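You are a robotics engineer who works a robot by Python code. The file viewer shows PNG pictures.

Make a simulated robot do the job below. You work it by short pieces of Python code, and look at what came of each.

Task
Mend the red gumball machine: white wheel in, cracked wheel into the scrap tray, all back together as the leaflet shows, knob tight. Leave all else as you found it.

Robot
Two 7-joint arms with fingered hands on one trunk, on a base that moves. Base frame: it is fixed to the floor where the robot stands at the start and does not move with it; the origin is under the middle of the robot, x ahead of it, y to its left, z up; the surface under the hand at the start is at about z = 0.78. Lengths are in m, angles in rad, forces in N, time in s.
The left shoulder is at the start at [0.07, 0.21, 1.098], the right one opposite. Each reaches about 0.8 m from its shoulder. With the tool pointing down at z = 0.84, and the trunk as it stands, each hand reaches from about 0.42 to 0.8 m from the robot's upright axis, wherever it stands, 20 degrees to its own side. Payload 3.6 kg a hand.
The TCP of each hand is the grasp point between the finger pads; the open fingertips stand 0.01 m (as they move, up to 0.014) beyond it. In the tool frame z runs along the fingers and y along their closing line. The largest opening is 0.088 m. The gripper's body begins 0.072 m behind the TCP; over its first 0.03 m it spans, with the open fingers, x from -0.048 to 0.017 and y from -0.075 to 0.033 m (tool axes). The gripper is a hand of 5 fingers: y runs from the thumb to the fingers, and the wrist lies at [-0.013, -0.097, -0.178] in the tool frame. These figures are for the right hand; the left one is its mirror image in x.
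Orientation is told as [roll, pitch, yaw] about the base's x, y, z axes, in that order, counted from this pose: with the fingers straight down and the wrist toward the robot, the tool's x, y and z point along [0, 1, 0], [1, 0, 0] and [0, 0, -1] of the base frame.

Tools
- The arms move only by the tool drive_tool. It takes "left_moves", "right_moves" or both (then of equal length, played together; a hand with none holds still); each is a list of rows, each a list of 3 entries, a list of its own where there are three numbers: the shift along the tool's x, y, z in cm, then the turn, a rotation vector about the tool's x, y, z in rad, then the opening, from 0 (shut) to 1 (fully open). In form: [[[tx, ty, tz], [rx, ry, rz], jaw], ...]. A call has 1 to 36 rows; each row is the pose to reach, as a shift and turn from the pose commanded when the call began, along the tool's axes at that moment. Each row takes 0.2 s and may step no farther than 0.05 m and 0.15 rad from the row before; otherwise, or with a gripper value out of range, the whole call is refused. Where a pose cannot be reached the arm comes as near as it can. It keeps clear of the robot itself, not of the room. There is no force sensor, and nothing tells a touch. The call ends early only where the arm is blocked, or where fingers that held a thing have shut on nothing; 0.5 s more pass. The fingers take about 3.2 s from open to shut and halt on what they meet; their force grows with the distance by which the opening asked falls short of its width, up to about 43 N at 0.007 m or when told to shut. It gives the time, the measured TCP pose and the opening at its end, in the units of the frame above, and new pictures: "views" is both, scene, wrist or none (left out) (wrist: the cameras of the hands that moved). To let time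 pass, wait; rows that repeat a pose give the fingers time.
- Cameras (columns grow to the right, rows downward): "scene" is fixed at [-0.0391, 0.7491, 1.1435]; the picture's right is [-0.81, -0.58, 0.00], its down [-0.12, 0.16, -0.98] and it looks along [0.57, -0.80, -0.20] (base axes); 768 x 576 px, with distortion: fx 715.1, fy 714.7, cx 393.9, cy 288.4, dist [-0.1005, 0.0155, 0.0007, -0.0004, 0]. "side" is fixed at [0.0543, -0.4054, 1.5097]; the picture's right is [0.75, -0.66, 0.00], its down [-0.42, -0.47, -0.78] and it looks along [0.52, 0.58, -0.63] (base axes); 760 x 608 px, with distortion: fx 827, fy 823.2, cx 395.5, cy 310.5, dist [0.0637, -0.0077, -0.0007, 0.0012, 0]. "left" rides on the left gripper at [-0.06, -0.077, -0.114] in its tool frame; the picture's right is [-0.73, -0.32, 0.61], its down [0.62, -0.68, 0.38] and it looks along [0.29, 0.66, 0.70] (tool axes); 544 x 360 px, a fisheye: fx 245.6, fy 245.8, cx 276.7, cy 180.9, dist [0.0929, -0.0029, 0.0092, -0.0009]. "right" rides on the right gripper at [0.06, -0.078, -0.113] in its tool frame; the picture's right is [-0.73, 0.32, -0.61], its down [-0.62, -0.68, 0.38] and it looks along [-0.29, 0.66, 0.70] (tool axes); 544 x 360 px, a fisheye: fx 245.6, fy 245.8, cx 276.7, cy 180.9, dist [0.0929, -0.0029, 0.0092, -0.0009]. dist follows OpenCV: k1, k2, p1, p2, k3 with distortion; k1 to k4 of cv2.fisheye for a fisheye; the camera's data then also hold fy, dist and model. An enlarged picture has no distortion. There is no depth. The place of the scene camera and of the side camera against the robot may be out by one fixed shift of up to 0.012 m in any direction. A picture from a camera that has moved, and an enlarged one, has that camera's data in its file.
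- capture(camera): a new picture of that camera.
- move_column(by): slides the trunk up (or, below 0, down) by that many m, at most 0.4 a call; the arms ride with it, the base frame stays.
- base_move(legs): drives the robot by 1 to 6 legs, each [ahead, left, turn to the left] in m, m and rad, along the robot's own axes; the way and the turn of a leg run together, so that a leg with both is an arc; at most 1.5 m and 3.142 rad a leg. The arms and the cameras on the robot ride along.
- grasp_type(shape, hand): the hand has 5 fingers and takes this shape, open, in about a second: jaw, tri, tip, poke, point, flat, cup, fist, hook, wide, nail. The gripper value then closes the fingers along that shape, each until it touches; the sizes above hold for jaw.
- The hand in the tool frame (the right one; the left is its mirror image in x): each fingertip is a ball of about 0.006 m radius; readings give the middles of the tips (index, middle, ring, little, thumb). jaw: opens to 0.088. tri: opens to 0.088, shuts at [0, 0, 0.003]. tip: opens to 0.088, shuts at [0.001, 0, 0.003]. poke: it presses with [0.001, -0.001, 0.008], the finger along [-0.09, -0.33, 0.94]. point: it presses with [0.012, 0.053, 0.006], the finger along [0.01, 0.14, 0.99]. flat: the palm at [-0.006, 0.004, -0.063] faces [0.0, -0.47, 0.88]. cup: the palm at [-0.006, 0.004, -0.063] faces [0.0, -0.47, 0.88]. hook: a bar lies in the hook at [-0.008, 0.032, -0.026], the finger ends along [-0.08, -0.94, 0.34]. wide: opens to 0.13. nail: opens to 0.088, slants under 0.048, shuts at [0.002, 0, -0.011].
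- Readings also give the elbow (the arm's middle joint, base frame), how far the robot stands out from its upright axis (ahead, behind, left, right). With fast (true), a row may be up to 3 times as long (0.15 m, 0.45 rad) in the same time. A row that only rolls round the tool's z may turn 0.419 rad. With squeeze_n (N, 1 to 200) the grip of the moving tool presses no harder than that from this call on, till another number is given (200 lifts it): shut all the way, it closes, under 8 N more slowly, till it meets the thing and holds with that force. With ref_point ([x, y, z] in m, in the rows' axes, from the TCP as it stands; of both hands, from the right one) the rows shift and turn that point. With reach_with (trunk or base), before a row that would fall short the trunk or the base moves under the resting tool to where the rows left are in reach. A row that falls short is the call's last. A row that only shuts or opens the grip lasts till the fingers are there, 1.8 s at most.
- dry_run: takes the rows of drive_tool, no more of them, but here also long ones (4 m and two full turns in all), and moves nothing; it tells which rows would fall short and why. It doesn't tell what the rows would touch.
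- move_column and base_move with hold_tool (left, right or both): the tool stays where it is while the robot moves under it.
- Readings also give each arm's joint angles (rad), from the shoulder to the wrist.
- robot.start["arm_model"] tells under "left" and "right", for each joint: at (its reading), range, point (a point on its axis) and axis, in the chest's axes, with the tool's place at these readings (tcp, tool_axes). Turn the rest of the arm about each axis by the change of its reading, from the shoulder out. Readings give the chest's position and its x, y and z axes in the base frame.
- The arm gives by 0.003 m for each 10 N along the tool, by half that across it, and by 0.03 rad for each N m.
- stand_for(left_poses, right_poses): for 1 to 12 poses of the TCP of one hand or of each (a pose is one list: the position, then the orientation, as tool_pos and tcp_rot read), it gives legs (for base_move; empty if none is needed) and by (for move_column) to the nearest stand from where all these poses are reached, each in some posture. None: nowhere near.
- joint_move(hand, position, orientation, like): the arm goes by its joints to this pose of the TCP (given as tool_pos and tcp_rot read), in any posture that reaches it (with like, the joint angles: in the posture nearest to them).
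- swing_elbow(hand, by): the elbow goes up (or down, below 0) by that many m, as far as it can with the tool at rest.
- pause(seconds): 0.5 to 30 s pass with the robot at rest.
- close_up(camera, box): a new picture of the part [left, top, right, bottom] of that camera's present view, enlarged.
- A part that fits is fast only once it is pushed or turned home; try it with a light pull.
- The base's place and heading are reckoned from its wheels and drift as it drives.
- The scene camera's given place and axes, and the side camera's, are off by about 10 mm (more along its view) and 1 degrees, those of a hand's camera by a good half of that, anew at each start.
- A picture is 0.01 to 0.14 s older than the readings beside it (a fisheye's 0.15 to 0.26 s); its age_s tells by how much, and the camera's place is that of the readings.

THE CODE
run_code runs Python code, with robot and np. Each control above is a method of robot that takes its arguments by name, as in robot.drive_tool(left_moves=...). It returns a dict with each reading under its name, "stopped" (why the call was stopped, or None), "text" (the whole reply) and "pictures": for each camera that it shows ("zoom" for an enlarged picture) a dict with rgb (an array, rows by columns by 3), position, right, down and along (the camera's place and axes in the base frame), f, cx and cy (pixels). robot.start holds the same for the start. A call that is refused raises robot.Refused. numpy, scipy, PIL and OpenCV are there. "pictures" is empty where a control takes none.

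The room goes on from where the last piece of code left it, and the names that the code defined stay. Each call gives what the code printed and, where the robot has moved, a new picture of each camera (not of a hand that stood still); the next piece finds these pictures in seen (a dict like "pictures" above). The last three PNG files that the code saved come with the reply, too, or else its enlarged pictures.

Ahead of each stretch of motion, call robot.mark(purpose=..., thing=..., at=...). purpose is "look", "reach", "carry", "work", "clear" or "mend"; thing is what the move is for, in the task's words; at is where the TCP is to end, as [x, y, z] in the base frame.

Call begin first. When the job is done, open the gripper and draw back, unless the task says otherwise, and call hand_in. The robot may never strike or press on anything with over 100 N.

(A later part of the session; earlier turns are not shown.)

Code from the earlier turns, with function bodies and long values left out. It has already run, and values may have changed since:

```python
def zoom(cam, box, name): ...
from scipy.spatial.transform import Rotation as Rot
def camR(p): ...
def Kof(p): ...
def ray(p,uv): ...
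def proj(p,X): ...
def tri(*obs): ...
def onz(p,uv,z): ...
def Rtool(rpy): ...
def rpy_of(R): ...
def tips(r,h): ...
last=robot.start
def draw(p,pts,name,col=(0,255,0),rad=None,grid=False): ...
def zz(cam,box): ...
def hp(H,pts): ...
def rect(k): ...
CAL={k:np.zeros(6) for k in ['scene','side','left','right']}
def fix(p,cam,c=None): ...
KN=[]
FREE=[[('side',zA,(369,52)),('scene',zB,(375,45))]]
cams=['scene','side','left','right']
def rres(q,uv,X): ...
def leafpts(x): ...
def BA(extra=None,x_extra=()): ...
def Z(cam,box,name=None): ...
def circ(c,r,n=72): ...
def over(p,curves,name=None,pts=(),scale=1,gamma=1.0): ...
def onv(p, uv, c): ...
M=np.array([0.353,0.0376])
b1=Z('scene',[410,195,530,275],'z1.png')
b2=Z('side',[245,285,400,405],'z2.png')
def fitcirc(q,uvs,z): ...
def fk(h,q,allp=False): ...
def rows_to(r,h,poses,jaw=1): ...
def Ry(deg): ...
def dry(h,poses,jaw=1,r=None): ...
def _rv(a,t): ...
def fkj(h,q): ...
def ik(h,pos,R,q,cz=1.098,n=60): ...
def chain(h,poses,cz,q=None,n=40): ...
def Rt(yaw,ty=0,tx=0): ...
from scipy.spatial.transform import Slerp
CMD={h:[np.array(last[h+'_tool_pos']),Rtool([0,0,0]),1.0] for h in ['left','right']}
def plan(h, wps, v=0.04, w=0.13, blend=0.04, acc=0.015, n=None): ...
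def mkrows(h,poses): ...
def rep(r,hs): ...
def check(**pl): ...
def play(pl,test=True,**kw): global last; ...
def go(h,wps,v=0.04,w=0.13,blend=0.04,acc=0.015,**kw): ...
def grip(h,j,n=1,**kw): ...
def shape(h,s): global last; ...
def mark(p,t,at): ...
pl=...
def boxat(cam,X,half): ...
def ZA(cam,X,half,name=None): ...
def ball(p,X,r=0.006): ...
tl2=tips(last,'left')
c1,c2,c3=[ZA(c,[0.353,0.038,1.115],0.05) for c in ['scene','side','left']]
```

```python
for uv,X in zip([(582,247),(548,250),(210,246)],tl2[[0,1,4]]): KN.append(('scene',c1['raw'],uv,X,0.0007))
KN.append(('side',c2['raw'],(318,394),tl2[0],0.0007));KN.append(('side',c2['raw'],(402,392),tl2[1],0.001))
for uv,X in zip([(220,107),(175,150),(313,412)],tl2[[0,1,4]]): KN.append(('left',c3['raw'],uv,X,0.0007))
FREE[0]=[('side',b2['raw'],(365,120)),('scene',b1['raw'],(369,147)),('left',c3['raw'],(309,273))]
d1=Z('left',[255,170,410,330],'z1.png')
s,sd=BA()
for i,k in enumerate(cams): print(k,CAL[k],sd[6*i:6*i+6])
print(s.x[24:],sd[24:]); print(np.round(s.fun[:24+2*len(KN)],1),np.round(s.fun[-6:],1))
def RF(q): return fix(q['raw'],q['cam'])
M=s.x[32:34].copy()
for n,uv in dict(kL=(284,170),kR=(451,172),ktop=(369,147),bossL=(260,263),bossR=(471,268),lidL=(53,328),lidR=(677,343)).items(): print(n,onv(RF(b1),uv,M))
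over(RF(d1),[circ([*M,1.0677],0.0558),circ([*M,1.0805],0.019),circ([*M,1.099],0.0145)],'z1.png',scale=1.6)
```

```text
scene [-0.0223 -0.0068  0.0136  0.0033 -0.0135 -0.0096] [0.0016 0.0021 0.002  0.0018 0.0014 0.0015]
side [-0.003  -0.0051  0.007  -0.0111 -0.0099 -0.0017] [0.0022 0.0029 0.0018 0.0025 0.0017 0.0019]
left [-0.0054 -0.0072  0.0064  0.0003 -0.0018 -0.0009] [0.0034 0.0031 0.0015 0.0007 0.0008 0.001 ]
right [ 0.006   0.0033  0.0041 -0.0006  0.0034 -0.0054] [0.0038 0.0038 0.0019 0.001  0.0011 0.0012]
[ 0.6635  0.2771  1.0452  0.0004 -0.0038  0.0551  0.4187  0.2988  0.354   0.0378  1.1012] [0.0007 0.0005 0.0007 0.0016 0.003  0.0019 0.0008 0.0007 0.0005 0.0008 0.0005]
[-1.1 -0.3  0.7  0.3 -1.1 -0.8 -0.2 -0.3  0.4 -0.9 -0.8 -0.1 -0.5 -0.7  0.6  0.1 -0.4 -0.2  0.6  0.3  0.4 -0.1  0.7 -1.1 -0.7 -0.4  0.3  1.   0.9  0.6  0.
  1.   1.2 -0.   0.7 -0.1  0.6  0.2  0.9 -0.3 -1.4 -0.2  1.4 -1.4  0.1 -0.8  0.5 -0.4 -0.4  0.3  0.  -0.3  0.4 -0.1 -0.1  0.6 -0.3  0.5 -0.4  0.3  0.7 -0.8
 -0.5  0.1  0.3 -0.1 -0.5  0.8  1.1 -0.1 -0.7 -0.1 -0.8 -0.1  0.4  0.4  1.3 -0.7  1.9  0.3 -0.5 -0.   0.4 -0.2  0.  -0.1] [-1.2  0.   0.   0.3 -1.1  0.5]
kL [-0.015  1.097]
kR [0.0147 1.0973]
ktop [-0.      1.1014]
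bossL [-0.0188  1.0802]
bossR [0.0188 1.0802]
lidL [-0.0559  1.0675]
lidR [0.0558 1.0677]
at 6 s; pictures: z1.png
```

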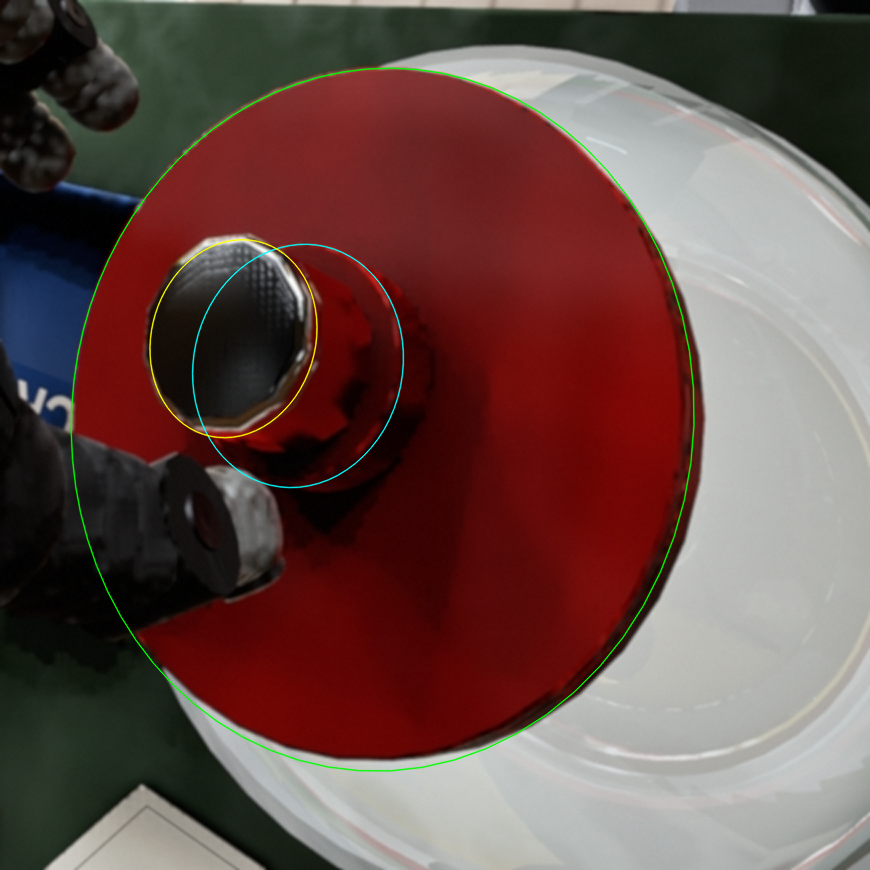

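```python
KP=np.array([0.3537,0.0379,1.093])
mark('reach','knob',KP)
go('left',[(KP,Ry(-130),0.5)],v=0.015)
grip('left',0.0,squeeze_n=35)
g0=last
e1=ZA('side',[*M,1.095],0.04,'z1.png')
mark('work','knob',KP)
pl=plan('left',[(KP+[0,0,0.0007],Ry(-12),None)],w=0.16);print(len(pl))
play({'left':pl})
e2=ZA('side',[*M,1.095],0.04,'z2.png');e3=Z('scene',[410,195,530,275],'z3.png')
```

```text
t 7.1 stopped None chest [0.0023, 0.0002, 1.0985]
left [0.3539, 0.0372, 1.0945] [-0.001, -0.003, -2.269] w 0.0428 err mm [ 0.2 -0.7  1.5] rot [-0.002  0.003 -0.   ] 
 q [-0.888, 2.538, 1.297, 1.841, 2.733, -1.293, -1.203] elbow [0.2817, 0.362, 1.2588] 
 tips [[-0.0075, 0.0277, 0.0033], [0.0074, 0.0288, 0.0035], [0.0208, -0.0061, -0.0461], [0.0312, -0.0074, -0.0517], [-0.0002, -0.0289, 0.003]]
NOTE ["left joints allow a turn about the tool's z of: [0.0, -2.094]"]
t 8.9 stopped None chest [0.0022, 0.0003, 1.0985]
left [0.3535, 0.0376, 1.0949] [-0.001, -0.005, -2.268] w 0.0169 err mm [-0.2 -0.3  1.9] rot [-0.003  0.004  0.001] 
 q [-0.888, 2.534, 1.297, 1.841, 2.735, -1.293, -1.203] elbow [0.2815, 0.3609, 1.2568] 
 tips [[-0.0076, 0.0156, 0.0035], [0.0067, 0.0168, 0.0027], [0.0209, -0.0063, -0.0506], [0.0303, -0.0054, -0.0561], [-0.0033, -0.0161, 0.0018]]
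NOTE ["left joints allow a turn about the tool's z of: [0.0, -2.094]"]
15
t 12.4 stopped None chest [0.0021, -0.0016, 1.0979]
left [0.3533, 0.036, 1.0951] [-0.005, -0.004, -0.21] w 0.016 err mm [-0.4 -1.9  1.4] rot [-0.006 -0.003 -0.001] 
 q [-0.518, 2.562, 1.271, 2.32, 1.773, -1.162, 1.499] elbow [0.2129, 0.3538, 1.3293] 
 tips [[-0.0065, 0.0152, 0.003], [0.0073, 0.016, 0.0029], [0.021, -0.0038, -0.055], [0.0314, -0.004, -0.0596], [-0.0013, -0.0161, 0.0022]]
NOTE ["left joints allow a turn about the tool's z of: [2.094, 0.0]"]
at 12 s; pictures: scene, left, side, z1.png, z2.png, z3.png
```

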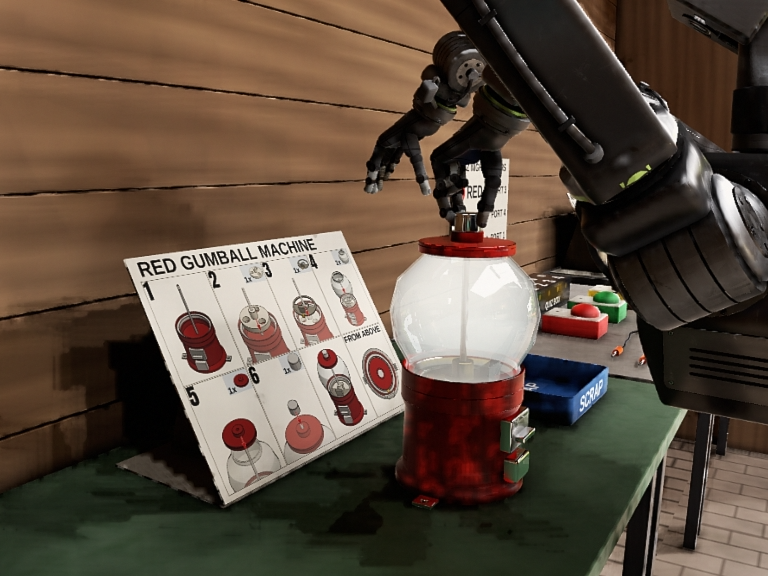

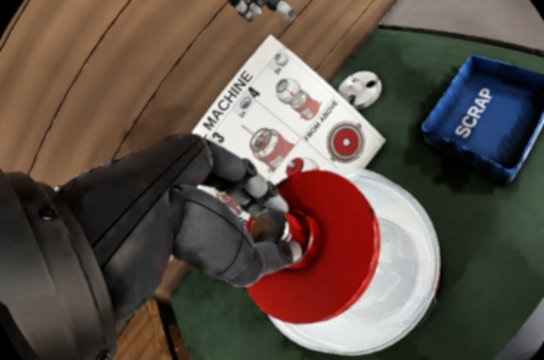

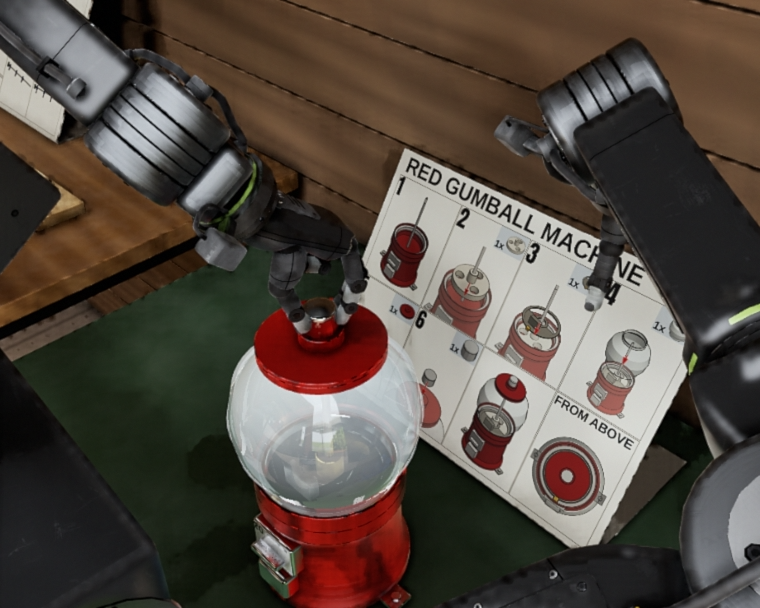

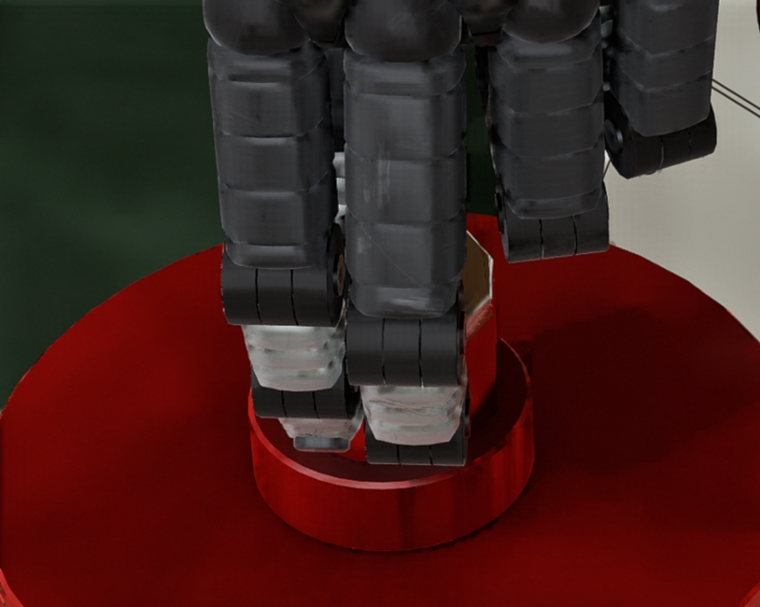

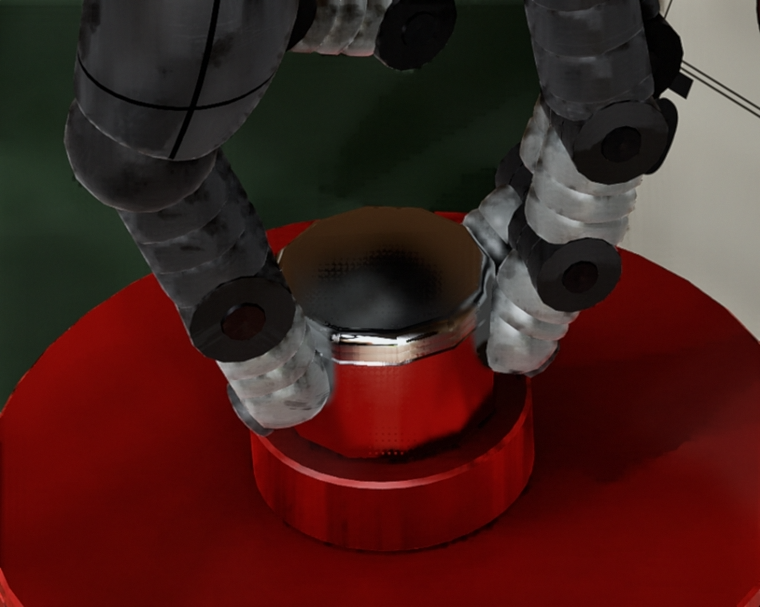

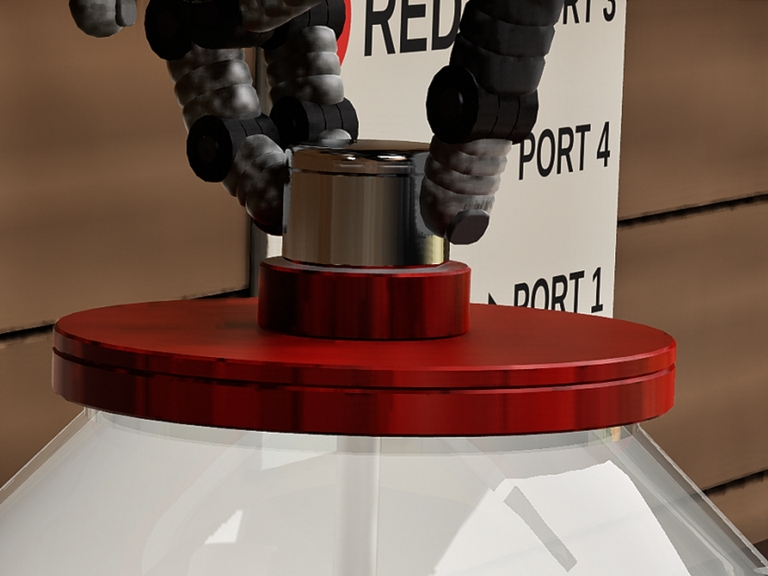

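```python
print(last['robot x, y, heading'],last['chest axes'],last['right_tool_pos'])
KP=np.array([0.3543,0.0363,1.093])
def rollrows(h,y0,y1,n,dz=0,j=None):
    s=np.linspace(0,1,n+1)[1:];s=0.5*s+0.5*(3*s**2-2*s**3)
    return [(CMD[h][0]+[0,0,dz*a],Ry(y0+(y1-y0)*a),CMD[h][2] if j is None else j) for a in s]
def rep(r,hs):
    for h in hs:
        e=np.array(r[h+'_tool_pos'])-CMD[h][0];er=Rot.from_matrix(Rtool(r[h+'_tcp_rot'])@CMD[h][1].T).as_rotvec()
        print('t',r['time_s'],r['stopped'],h,r[h+'_tool_pos'],r[h+'_tcp_rot'],'w',r[h+'_grip_width'],'err',np.round(e*1000,1),np.round(er,3),'chest',r['chest position'])
def full(h): print(' q',last[h+'_joint angles'],'elbow',last[h+'_elbow'],'\n tips',last[h+'_fingertips'],last['robot x, y, heading'])
mark('work','knob',KP)
grip('left',0.5)
play({'left':[(KP,Ry(-18),0.5)]+[(KP,R,j) for p,R,j in rollrows('left',-18,-130,8)]})
grip('left',0.0,squeeze_n=20);full('left')
play({'left':rollrows('left',-130,-12,14,dz=0.0015)});full('left')
e3=Z('scene',[410,195,530,275],'z3.png')
```

```text
[-0.0006, -0.001, 0.001] [[1.0, 0.0, -0.0018], [0.0, 1.0, 0.0018], [0.0018, -0.0018, 1.0]] [0.56, -0.1147, 1.1171]
t 14.2 None left [0.3537, 0.0402, 1.0932] [-0.001, 0.002, -0.209] w 0.044 err [ 0.   2.3 -0.5] [-0.001  0.002  0.   ] chest [0.0014, -0.0006, 1.0982]
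NOTE ["left joints allow a turn about the tool's z of: [2.094, 0.0]"]
t 16.6 None left [0.3559, 0.0376, 1.0941] [-0.003, -0.004, -2.273] w 0.0442 err [1.6 1.3 1.1] [-0.001  0.005 -0.004] chest [0.0038, 0.0002, 1.0961]
NOTE ["left joints allow a turn about the tool's z of: [0.0, -2.094]"]
t 18.4 None left [0.3558, 0.0378, 1.0937] [-0.003, -0.004, -2.271] w 0.0226 err [1.5 1.5 0.7] [-0.001  0.005 -0.002] chest [0.0034, 0.0001, 1.0961]
NOTE ["left joints allow a turn about the tool's z of: [0.0, -2.094]"]
 q [-0.981, 2.524, 1.41, 1.84, 2.656, -1.326, -1.127] elbow [0.2946, 0.3638, 1.2424] 
 tips [[-0.0084, 0.0163, 0.003], [0.0078, 0.0175, 0.0027], [0.0213, -0.0047, -0.051], [0.0298, -0.0056, -0.0564], [0.0002, -0.0181, 0.002]] [-0.0006, -0.001, 0.001]
t 21.7 None left [0.3561, 0.0372, 1.0944] [0.0, 0.001, -0.208] w 0.0205 err [ 1.8  0.9 -0.1] [0.    0.001 0.001] chest [0.0041, -0.0001, 1.0972]
NOTE ["left joints allow a turn about the tool's z of: [2.094, 0.0]"]
 q [-0.571, 2.559, 1.325, 2.314, 1.758, -1.215, 1.508] elbow [0.2228, 0.3538, 1.3238] 
 tips [[-0.0075, 0.0159, 0.0031], [0.0093, 0.016, 0.0027], [0.0205, -0.0045, -0.0557], [0.0307, -0.0041, -0.0592], [0.0002, -0.0181, 0.002]] [-0.0006, -0.001, 0.001]
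at 22 s; pictures: scene, left, side, z3.png
```

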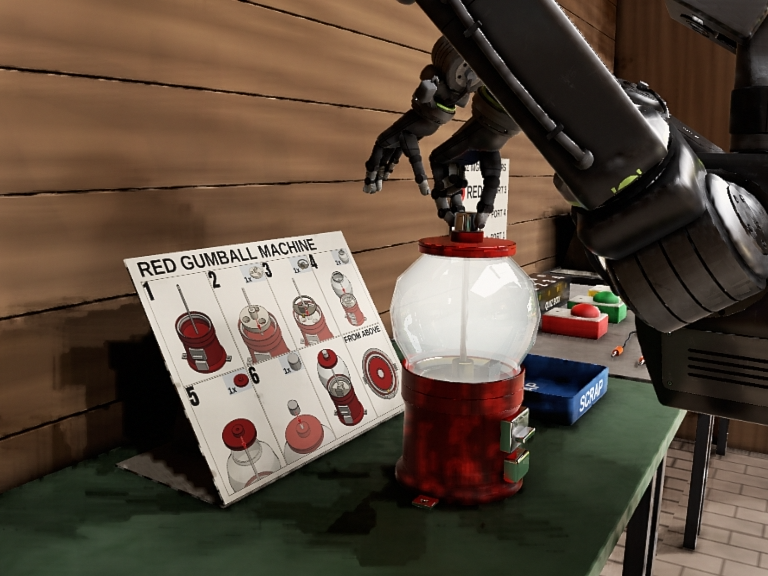

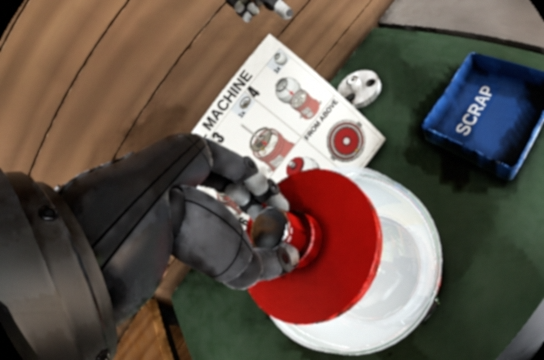

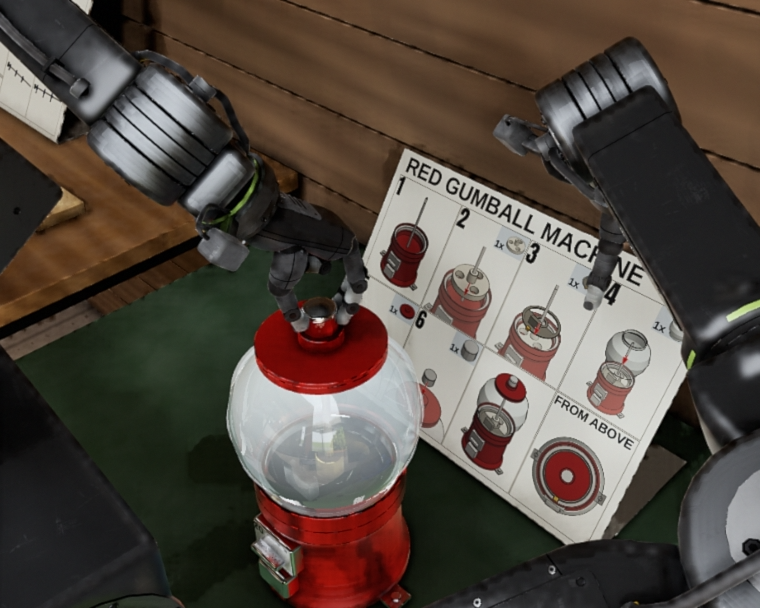

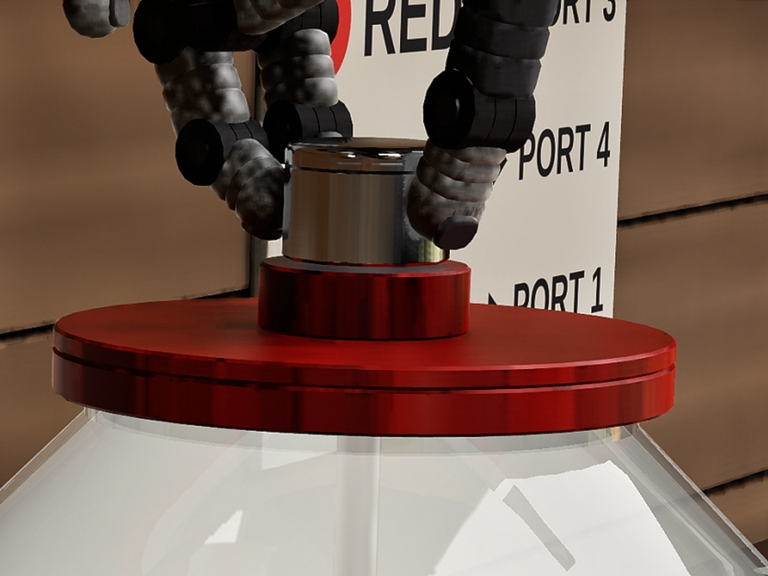

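```python
def knobtop(q):
    g=q['rgb'][:,372:402].astype(float).mean((1,2));bg=np.median(g[70:100]);i=100+np.argmax(g[100:]<bg-45);return i-1+(g[i-1]-(bg-45))/(g[i-1]-g[i])
K0=knobtop(b1);print('rise mm',(K0-knobtop(e3))/5.6)
def unscrew(z):
    kp=np.array([0.3535,0.036,z])
    grip('left',0.5)
    play({'left':[(kp,R,j) for p,R,j in rollrows('left',-12,-130,9)]})
    grip('left',0.0,squeeze_n=20)
    play({'left':rollrows('left',-130,-12,14,dz=0.0025)});full('left')
    q=Z('scene',[410,195,530,275],'z3.png');print('rise mm',(K0-knobtop(q))/5.6)
mark('work','knob',KP)
unscrew(1.0935)
```

```text
rise mm 0.774694170850303
t 23.5 None left [0.3538, 0.0359, 1.0956] [0.0, 0.003, -0.209] w 0.0439 err [-0.5 -0.4  1.1] [0.001 0.003 0.   ] chest [0.0036, -0.0001, 1.0972]
NOTE ["left joints allow a turn about the tool's z of: [2.094, 0.0]"]
t 25.9 None left [0.3534, 0.0356, 1.0944] [-0.002, -0.003, -2.272] w 0.0439 err [-0.1 -0.4  0.9] [-0.001  0.003 -0.003] chest [0.0042, 0.0001, 1.097]
NOTE ["left joints allow a turn about the tool's z of: [0.0, -2.094]"]
t 27.8 None left [0.3541, 0.0349, 1.0948] [-0.002, -0.003, -2.271] w 0.0204 err [ 0.6 -1.1  1.3] [-0.001  0.003 -0.002] chest [0.0045, -0.0001, 1.097]
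NOTE ["left joints allow a turn about the tool's z of: [0.0, -2.094]"]
t 31.2 None left [0.3556, 0.0376, 1.0959] [-0.002, -0.001, -0.208] w 0.0188 err [ 2.1  1.6 -0.1] [-0.002 -0.001  0.001] chest [0.0053, 0.0013, 1.0971]
NOTE ["left joints allow a turn about the tool's z of: [2.094, 0.0]"]
 q [-0.56, 2.559, 1.325, 2.314, 1.765, -1.215, 1.506] elbow [0.218, 0.3562, 1.3244] 
 tips [[-0.0077, 0.0166, 0.0041], [0.0068, 0.0164, 0.0041], [0.02, -0.0038, -0.0549], [0.0304, -0.0054, -0.0591], [-0.0006, -0.0174, 0.002]] [-0.0006, -0.001, 0.001]
rise mm 1.1778707023817858
at 31 s; pictures: scene, side, z3.png
```

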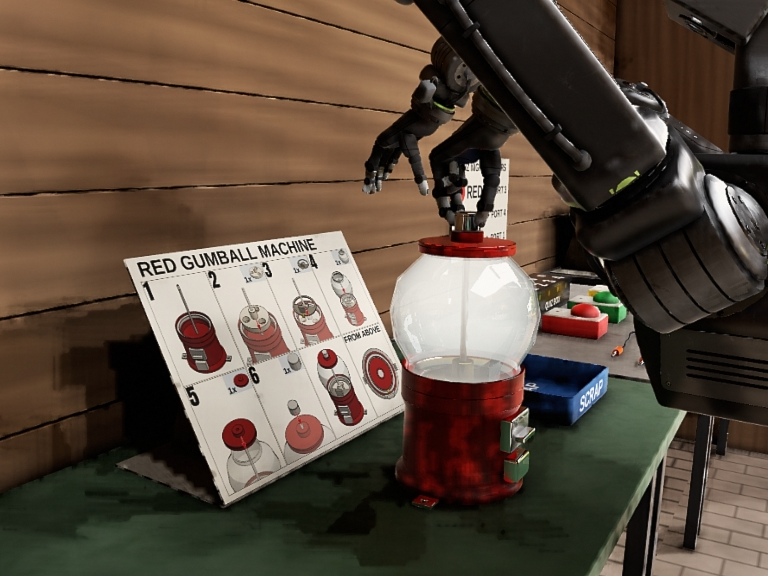

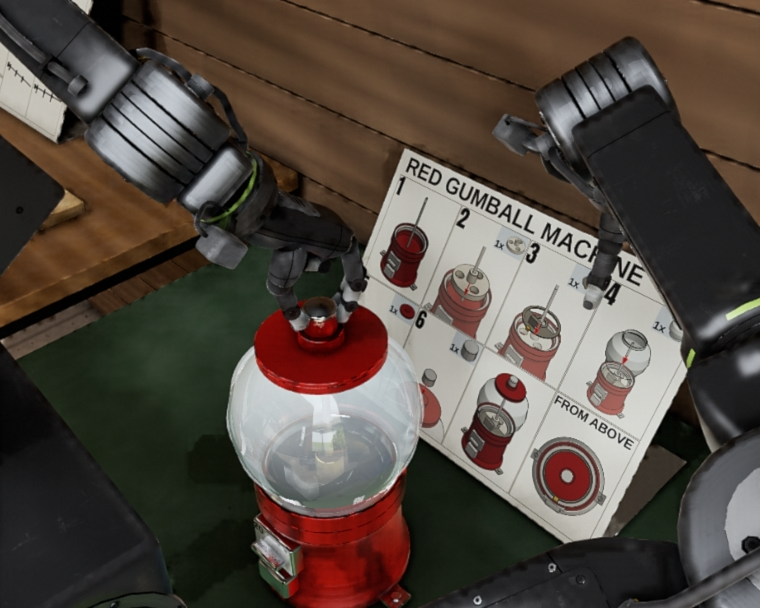

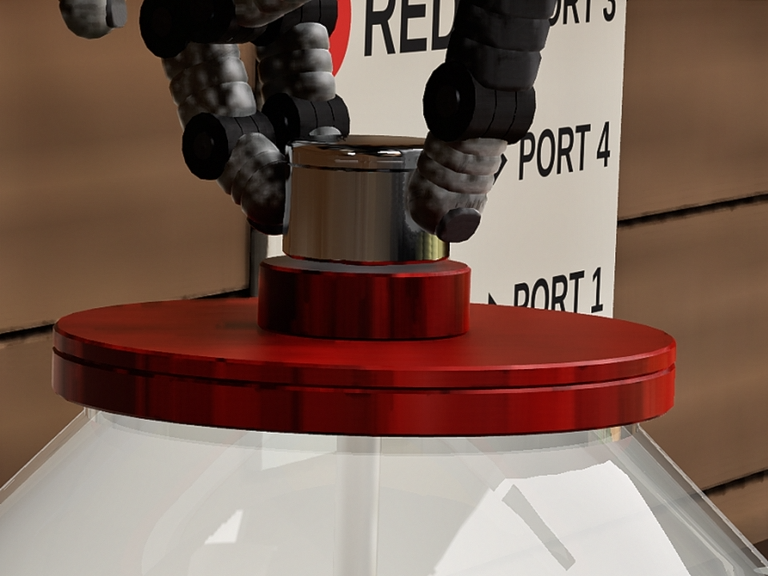

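```python
def unscrew(z):
    kp=np.array([0.3542,0.037,z])
    grip('left',0.5)
    play({'left':[(kp,R,j) for p,R,j in rollrows('left',-12,-130,9)]})
    grip('left',0.0,squeeze_n=20)
    play({'left':rollrows('left',-130,-12,14,dz=0.003)});full('left')
    q=Z('scene',[410,195,530,275],'z3.png');r=(K0-knobtop(q))/5.6;print('rise mm',r);return r
mark('work','knob',KP)
unscrew(1.094)
```

```text
t 32.8 None left [0.3525, 0.0363, 1.0973] [0.0, 0.003, -0.211] w 0.0444 err [-1.   0.3  1.3] [ 0.001  0.003 -0.002] chest [0.003, -0.0004, 1.097]
NOTE ["left joints allow a turn about the tool's z of: [2.094, 0.0]"]
t 35.2 None left [0.3546, 0.0373, 1.0948] [0.004, -0.001, -2.272] w 0.0443 err [0.4 0.3 0.8] [-0.003 -0.002 -0.003] chest [0.0032, -0.0008, 1.0974]
NOTE ["left joints allow a turn about the tool's z of: [0.0, -2.094]"]
t 37.0 None left [0.3541, 0.0378, 1.0957] [0.004, 0.0, -2.271] w 0.019 err [-0.1  0.8  1.7] [-0.003 -0.003 -0.002] chest [0.0027, -0.0009, 1.0974]
NOTE ["left joints allow a turn about the tool's z of: [0.0, -2.094]"]
t 40.4 None left [0.3545, 0.0368, 1.0958] [-0.004, -0.002, -0.209] w 0.0183 err [ 0.3 -0.2 -1.2] [-0.004 -0.001  0.   ] chest [0.0036, -0.0016, 1.0987]
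NOTE ["left joints allow a turn about the tool's z of: [2.094, 0.0]"]
 q [-0.536, 2.562, 1.293, 2.313, 1.772, -1.185, 1.497] elbow [0.215, 0.3561, 1.3272] 
 tips [[-0.0057, 0.0151, 0.0026], [0.0079, 0.0153, 0.0035], [0.0203, -0.0047, -0.0548], [0.0309, -0.0039, -0.0581], [-0.0017, -0.0178, 0.0024]] [-0.0006, -0.001, 0.001]
rise mm 1.616038149617438
at 40 s; pictures: scene, side, z3.png
```

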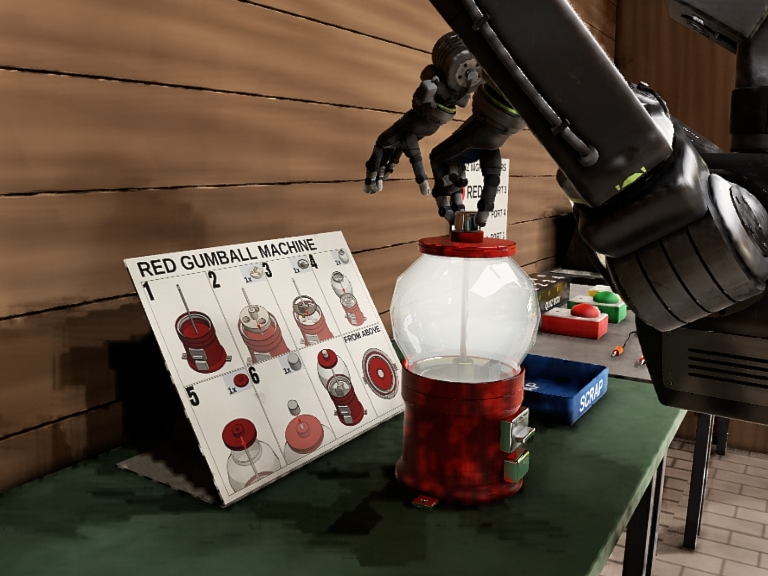

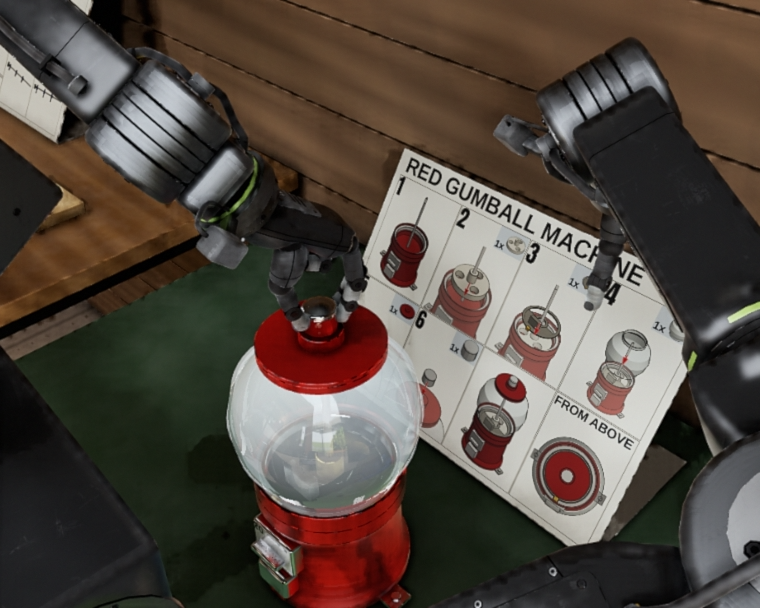

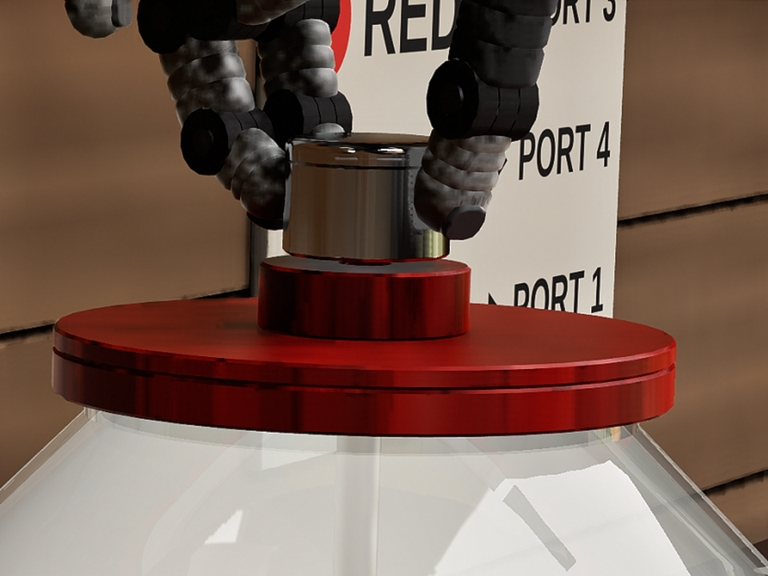

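```python
prev=1.616
for k in range(3):
    r=unscrew(1.0925+prev/1000)
    d=r-prev;prev=r
    if abs(d-0.41)>0.2: break
print(k,d)
```

```text
t 42.2 None left [0.355, 0.0373, 1.0974] [-0.002, 0.0, -0.211] w 0.0443 err [0.8 0.3 0.4] [-0.002  0.    -0.002] chest [0.0025, -0.0013, 1.098]
NOTE ["left joints allow a turn about the tool's z of: [2.094, 0.0]"]
t 44.5 None left [0.3532, 0.0374, 1.0953] [-0.003, -0.004, -2.272] w 0.0443 err [-1.   0.4  1.2] [-0.001  0.005 -0.003] chest [0.0046, -0.0, 1.0977]
NOTE ["left joints allow a turn about the tool's z of: [0.0, -2.094]"]
t 46.3 None left [0.3536, 0.0387, 1.096] [-0.005, -0.002, -2.271] w 0.0188 err [-0.6  1.7  1.9] [ 0.002  0.005 -0.002] chest [0.0036, -0.0004, 1.0978]
NOTE ["left joints allow a turn about the tool's z of: [0.0, -2.094]"]
t 49.5 None left [0.3527, 0.0363, 1.0966] [-0.002, -0.001, -0.209] w 0.0175 err [-1.5 -0.7 -0.5] [-0.002 -0.001  0.   ] chest [0.003, -0.0008, 1.0974]
NOTE ["left joints allow a turn about the tool's z of: [2.094, 0.0]"]
 q [-0.524, 2.564, 1.286, 2.316, 1.777, -1.176, 1.499] elbow [0.2128, 0.3576, 1.3303] 
 tips [[-0.0085, 0.0147, 0.0026], [0.0059, 0.0175, 0.0029], [0.0203, -0.0041, -0.0552], [0.0311, -0.0053, -0.0589], [-0.0008, -0.0181, 0.0027]] [-0.0006, -0.001, 0.001]
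rise mm 2.0106368887201245
t 51.1 None left [0.3541, 0.0368, 1.0977] [-0.001, 0.001, -0.209] w 0.0438 err [-0.1 -0.2  0.6] [-0.001  0.001  0.   ] chest [0.0023, 0.0002, 1.0968]
NOTE ["left joints allow a turn about the tool's z of: [2.094, 0.0]"]
t 53.4 None left [0.3534, 0.0362, 1.0947] [0.0, -0.005, -2.27] w 0.0438 err [-0.8 -0.8  0.2] [-0.004  0.003 -0.001] chest [0.0034, -0.0007, 1.0984]
NOTE ["left joints allow a turn about the tool's z of: [0.0, -2.094]"]
t 55.2 None left [0.3532, 0.0365, 1.0945] [0.002, -0.003, -2.267] w 0.0205 err [-1.  -0.5 -0. ] [-0.004  0.     0.002] chest [0.0032, -0.0005, 1.0984]
NOTE ["left joints allow a turn about the tool's z of: [0.0, -2.094]"]
t 58.5 None left [0.3544, 0.0376, 1.0952] [0.001, 0.005, -0.209] w 0.0188 err [ 0.2  0.6 -2.3] [0.002 0.005 0.   ] chest [0.0035, -0.0007, 1.0989]
NOTE ["left joints allow a turn about the tool's z of: [2.094, 0.0]"]
 q [-0.548, 2.56, 1.307, 2.313, 1.773, -1.201, 1.496] elbow [0.2148, 0.3568, 1.3243] 
 tips [[-0.008, 0.0152, 0.0039], [0.0082, 0.0147, 0.0029], [0.0215, -0.0048, -0.0552], [0.0308, -0.0053, -0.059], [0.0003, -0.0181, 0.0026]] [-0.0006, -0.001, 0.001]
rise mm 2.42819603921481
t 60.3 None left [0.3539, 0.0365, 1.0993] [0.001, 0.005, -0.211] w 0.0436 err [-0.3 -0.5  1.8] [ 0.002  0.005 -0.002] chest [0.0028, -0.0009, 1.0986]
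NOTE ["left joints allow a turn about the tool's z of: [2.094, 0.0]"]
t 62.7 None left [0.3548, 0.0374, 1.0971] [-0.004, -0.009, -2.269] w 0.0437 err [0.6 0.4 2.2] [-0.004  0.009 -0.   ] chest [0.0028, 0.0004, 1.0961]
NOTE ["left joints allow a turn about the tool's z of: [0.0, -2.094]"]
t 64.5 None left [0.3535, 0.0373, 1.0969] [-0.001, -0.006, -2.269] w 0.0196 err [-0.7  0.3  2. ] [-0.004  0.005 -0.   ] chest [0.0034, -0.0003, 1.0971]
NOTE ["left joints allow a turn about the tool's z of: [0.0, -2.094]"]
t 67.8 None left [0.3551, 0.0372, 1.0976] [-0.001, 0.002, -0.21] w 0.0196 err [ 0.9  0.2 -0.3] [-0.001  0.002 -0.001] chest [0.0036, -0.0007, 1.0969]
NOTE ["left joints allow a turn about the tool's z of: [2.094, 0.0]"]
 q [-0.536, 2.562, 1.299, 2.307, 1.78, -1.196, 1.491] elbow [0.2141, 0.3579, 1.3265] 
 tips [[-0.0081, 0.0155, 0.0033], [0.0071, 0.0167, 0.0029], [0.0213, -0.0044, -0.0549], [0.0313, -0.0044, -0.0587], [-0.0008, -0.0175, 0.0022]] [-0.0006, -0.001, 0.001]
rise mm 2.8394902690214634
2 0.41129422980665353
at 68 s; pictures: scene, side, z3.png
```

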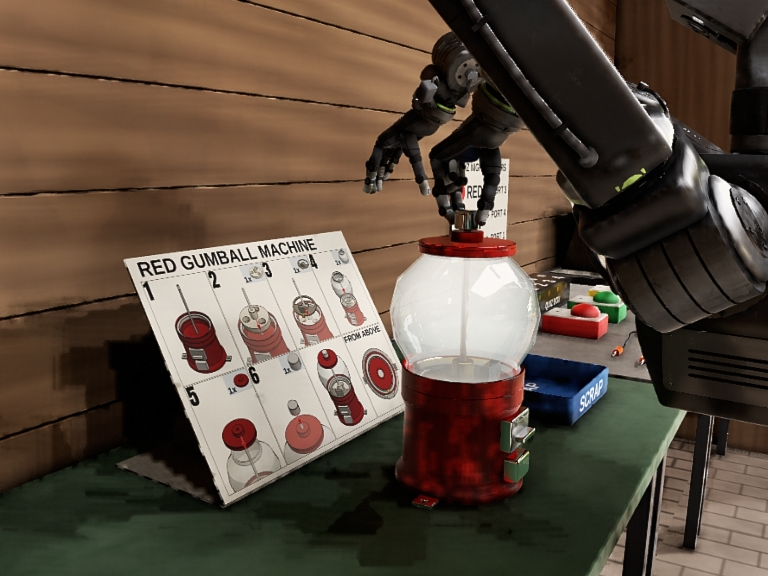

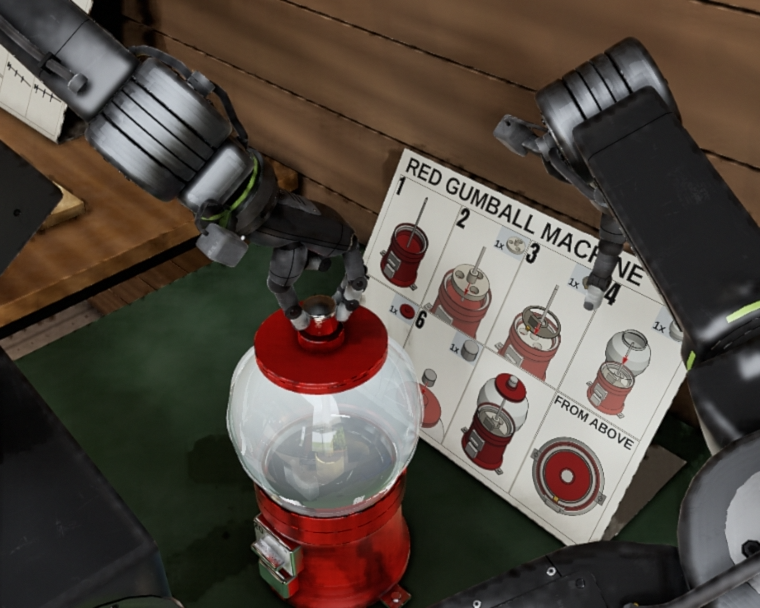

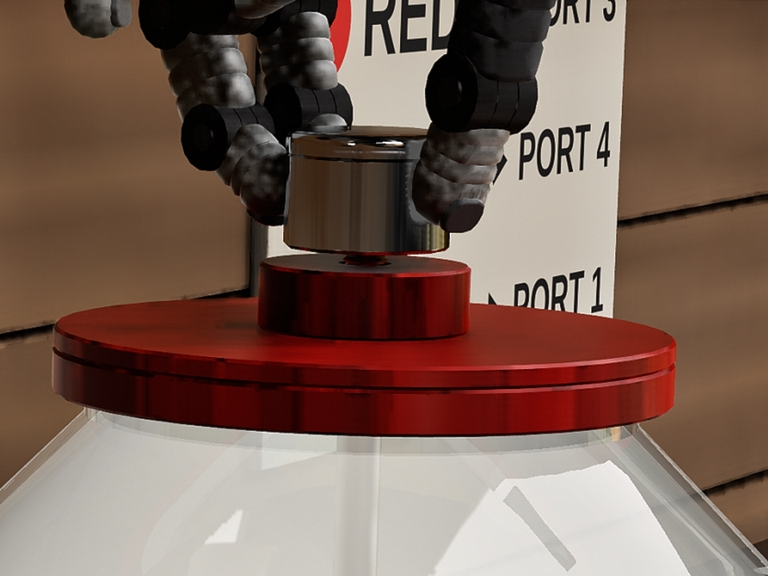

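```python
for k in range(3):
    r=unscrew(1.0925+prev/1000)
    d=r-prev;prev=r
    if abs(d-0.41)>0.12: break
print(k,d)
```

```text
t 69.5 None left [0.3543, 0.038, 1.0994] [-0.002, 0.0, -0.212] w 0.0439 err [0.1 1.  1.5] [-0.002  0.    -0.003] chest [0.0033, -0.0002, 1.097]
NOTE ["left joints allow a turn about the tool's z of: [2.094, 0.0]"]
t 71.8 None left [0.3542, 0.0362, 1.0962] [-0.003, -0.001, -2.27] w 0.0439 err [ 0.  -0.8  0.9] [ 0.001  0.003 -0.001] chest [0.0042, -0.0003, 1.098]
NOTE ["left joints allow a turn about the tool's z of: [0.0, -2.094]"]
t 73.6 None left [0.3544, 0.036, 1.096] [-0.003, 0.001, -2.269] w 0.023 err [ 0.2 -1.   0.7] [ 0.003  0.002 -0.   ] chest [0.0042, -0.0003, 1.0979]
NOTE ["left joints allow a turn about the tool's z of: [0.0, -2.094]"]
t 76.9 None left [0.3545, 0.0379, 1.0975] [-0.001, 0.0, -0.208] w 0.0208 err [ 0.3  0.9 -0.8] [-0.001  0.     0.001] chest [0.0033, -0.0006, 1.0965]
NOTE ["left joints allow a turn about the tool's z of: [2.094, 0.0]"]
 q [-0.518, 2.564, 1.283, 2.307, 1.787, -1.18, 1.487] elbow [0.2122, 0.3529, 1.3289] 
 tips [[-0.0064, 0.016, 0.0031], [0.0081, 0.0151, 0.0034], [0.0213, -0.0027, -0.0549], [0.0308, -0.0048, -0.0592], [-0.0006, -0.0181, 0.0014]] [-0.0006, -0.001, 0.001]
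rise mm 3.2262442239755607
t 78.7 None left [0.3526, 0.0386, 1.1003] [0.0, 0.002, -0.21] w 0.0441 err [-1.6  1.6  2. ] [ 0.     0.002 -0.001] chest [0.003, -0.0014, 1.0963]
NOTE ["left joints allow a turn about the tool's z of: [2.094, 0.0]"]
t 81.1 None left [0.3536, 0.0369, 1.0963] [0.0, -0.004, -2.271] w 0.0441 err [-0.6 -0.1  0.6] [-0.003  0.003 -0.002] chest [0.0031, -0.0003, 1.096]
NOTE ["left joints allow a turn about the tool's z of: [0.0, -2.094]"]
t 82.9 None left [0.3531, 0.0379, 1.0968] [0.001, -0.006, -2.267] w 0.0203 err [-1.1  0.9  1.1] [-0.005  0.003  0.002] chest [0.0027, -0.0003, 1.096]
NOTE ["left joints allow a turn about the tool's z of: [0.0, -2.094]"]
t 86.2 None left [0.3544, 0.0367, 1.0991] [-0.003, 0.002, -0.211] w 0.0196 err [ 0.2 -0.3  0.4] [-0.003  0.003 -0.002] chest [0.003, 0.0001, 1.0973]
NOTE ["left joints allow a turn about the tool's z of: [2.094, 0.0]"]
 q [-0.545, 2.559, 1.309, 2.309, 1.778, -1.199, 1.492] elbow [0.2181, 0.3584, 1.3241] 
 tips [[-0.0075, 0.0149, 0.0036], [0.0071, 0.0155, 0.0024], [0.0208, -0.004, -0.055], [0.0309, -0.0051, -0.0585], [-0.0009, -0.0182, 0.0018]] [-0.0006, -0.001, 0.001]
rise mm 3.631683494984144
t 87.9 None left [0.3548, 0.0376, 1.1007] [-0.003, 0.002, -0.212] w 0.0442 err [0.6 0.6 2. ] [-0.003  0.003 -0.003] chest [0.0025, 0.0004, 1.0973]
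NOTE ["left joints allow a turn about the tool's z of: [2.094, 0.0]"]
t 90.2 None left [0.3556, 0.0363, 1.0973] [-0.003, -0.005, -2.27] w 0.0441 err [ 1.4 -0.7  1.2] [-0.002  0.006 -0.001] chest [0.0034, -0.0005, 1.0981]
NOTE ["left joints allow a turn about the tool's z of: [0.0, -2.094]"]
t 92.0 None left [0.3556, 0.0353, 1.0972] [-0.002, -0.005, -2.268] w 0.0185 err [ 1.4 -1.7  1.1] [-0.003  0.005  0.001] chest [0.0034, -0.0009, 1.0981]
NOTE ["left joints allow a turn about the tool's z of: [0.0, -2.094]"]
t 95.3 None left [0.3555, 0.0399, 1.0994] [0.002, 0.002, -0.211] w 0.0173 err [1.3 2.9 0.3] [ 0.002  0.002 -0.002] chest [0.0037, 0.0017, 1.0966]
NOTE ["left joints allow a turn about the tool's z of: [2.094, 0.0]"]
 q [-0.534, 2.557, 1.299, 2.307, 1.784, -1.196, 1.48] elbow [0.2148, 0.3586, 1.3261] 
 tips [[-0.0071, 0.0165, 0.0044], [0.0083, 0.0146, 0.0037], [0.021, -0.0044, -0.0544], [0.0309, -0.0047, -0.0589], [-0.0016, -0.0172, 0.001]] [-0.0007, -0.001, 0.001]
rise mm 4.000965657753715
2 0.36928216276957126
at 95 s; pictures: scene, side, z3.png
```

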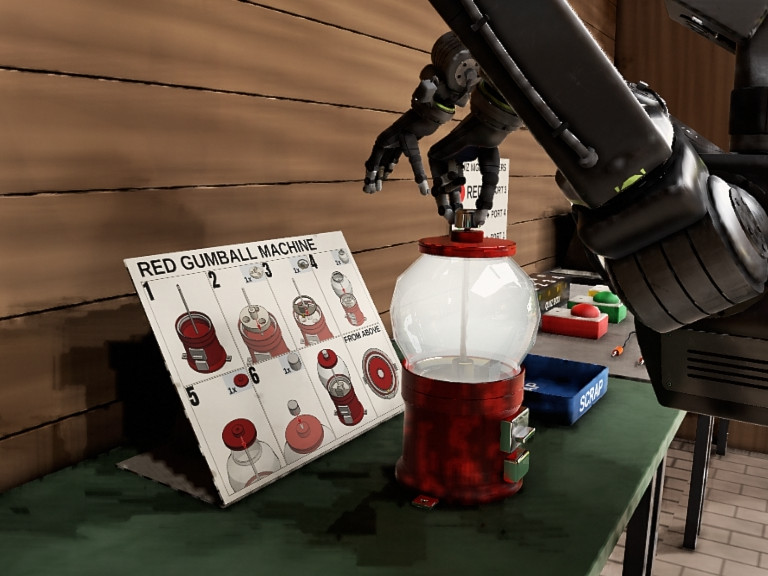

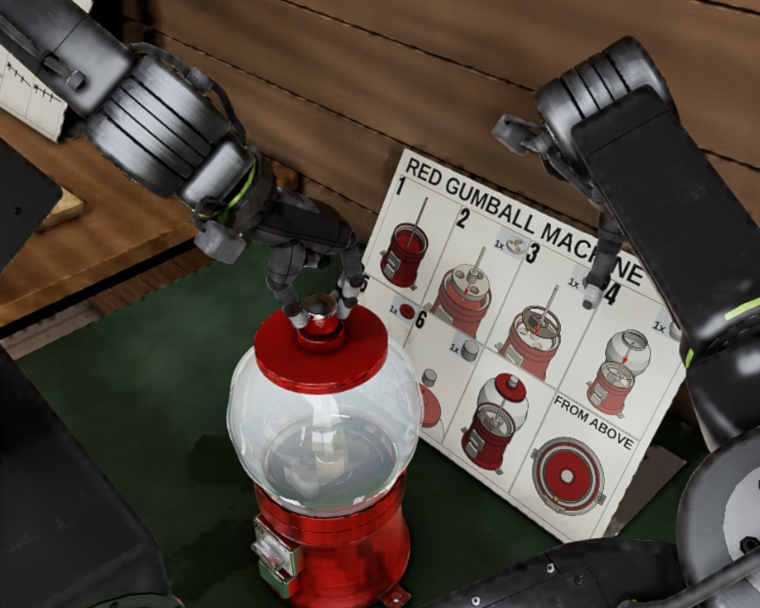

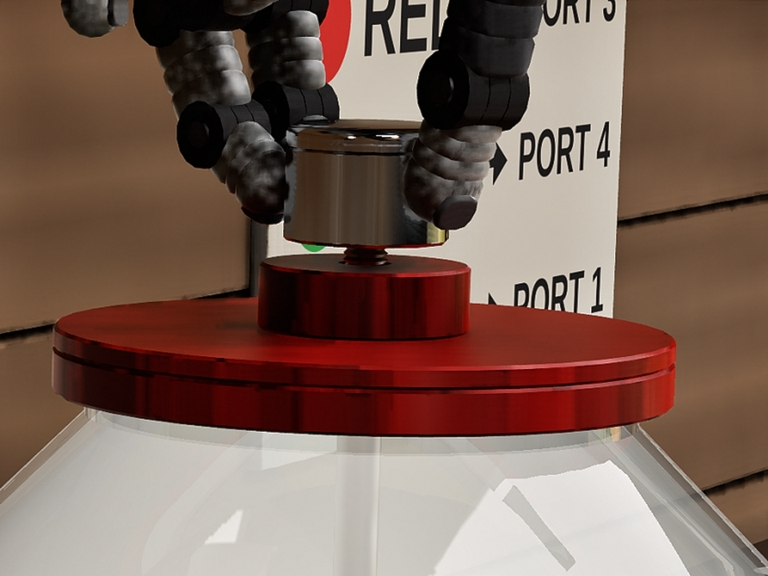

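```python
import io,contextlib
def quiet(f,*a):
    b=io.StringIO()
    try:
        with contextlib.redirect_stdout(b): r=f(*a)
    except Exception: print(b.getvalue());raise
    L=[l for l in b.getvalue().split('\n') if l.startswith('t ') or l.startswith('rise')];print('\n'.join(L[-2:]));return r
for k in range(5):
    r=quiet(unscrew,1.0925+prev/1000)
    d=r-prev;prev=r
    if abs(d-0.41)>0.12: break
print(k,d)
```

```text
t 104.6 None left [0.3536, 0.0374, 1.0997] [-0.002, 0.001, -0.209] w 0.0181 err [-0.6  0.4  0.2] [-0.002  0.001  0.   ] chest [0.0031, 0.0011, 1.0963]
rise mm 4.427173785652536
t 113.9 None left [0.3542, 0.0364, 1.1001] [-0.002, 0.002, -0.208] w 0.0164 err [ 0.  -0.6  0.2] [-0.002  0.002  0.001] chest [0.0036, 0.0001, 1.0972]
rise mm 4.877155045122493
t 123.4 None left [0.3541, 0.0367, 1.1017] [-0.004, 0.001, -0.205] w 0.0177 err [-0.1 -0.3  1.3] [-0.004  0.002  0.004] chest [0.0032, -0.0008, 1.0979]
rise mm 6.718618555578462
2 1.8414635104559682
at 123 s; pictures: scene, left, side, z3.png
```

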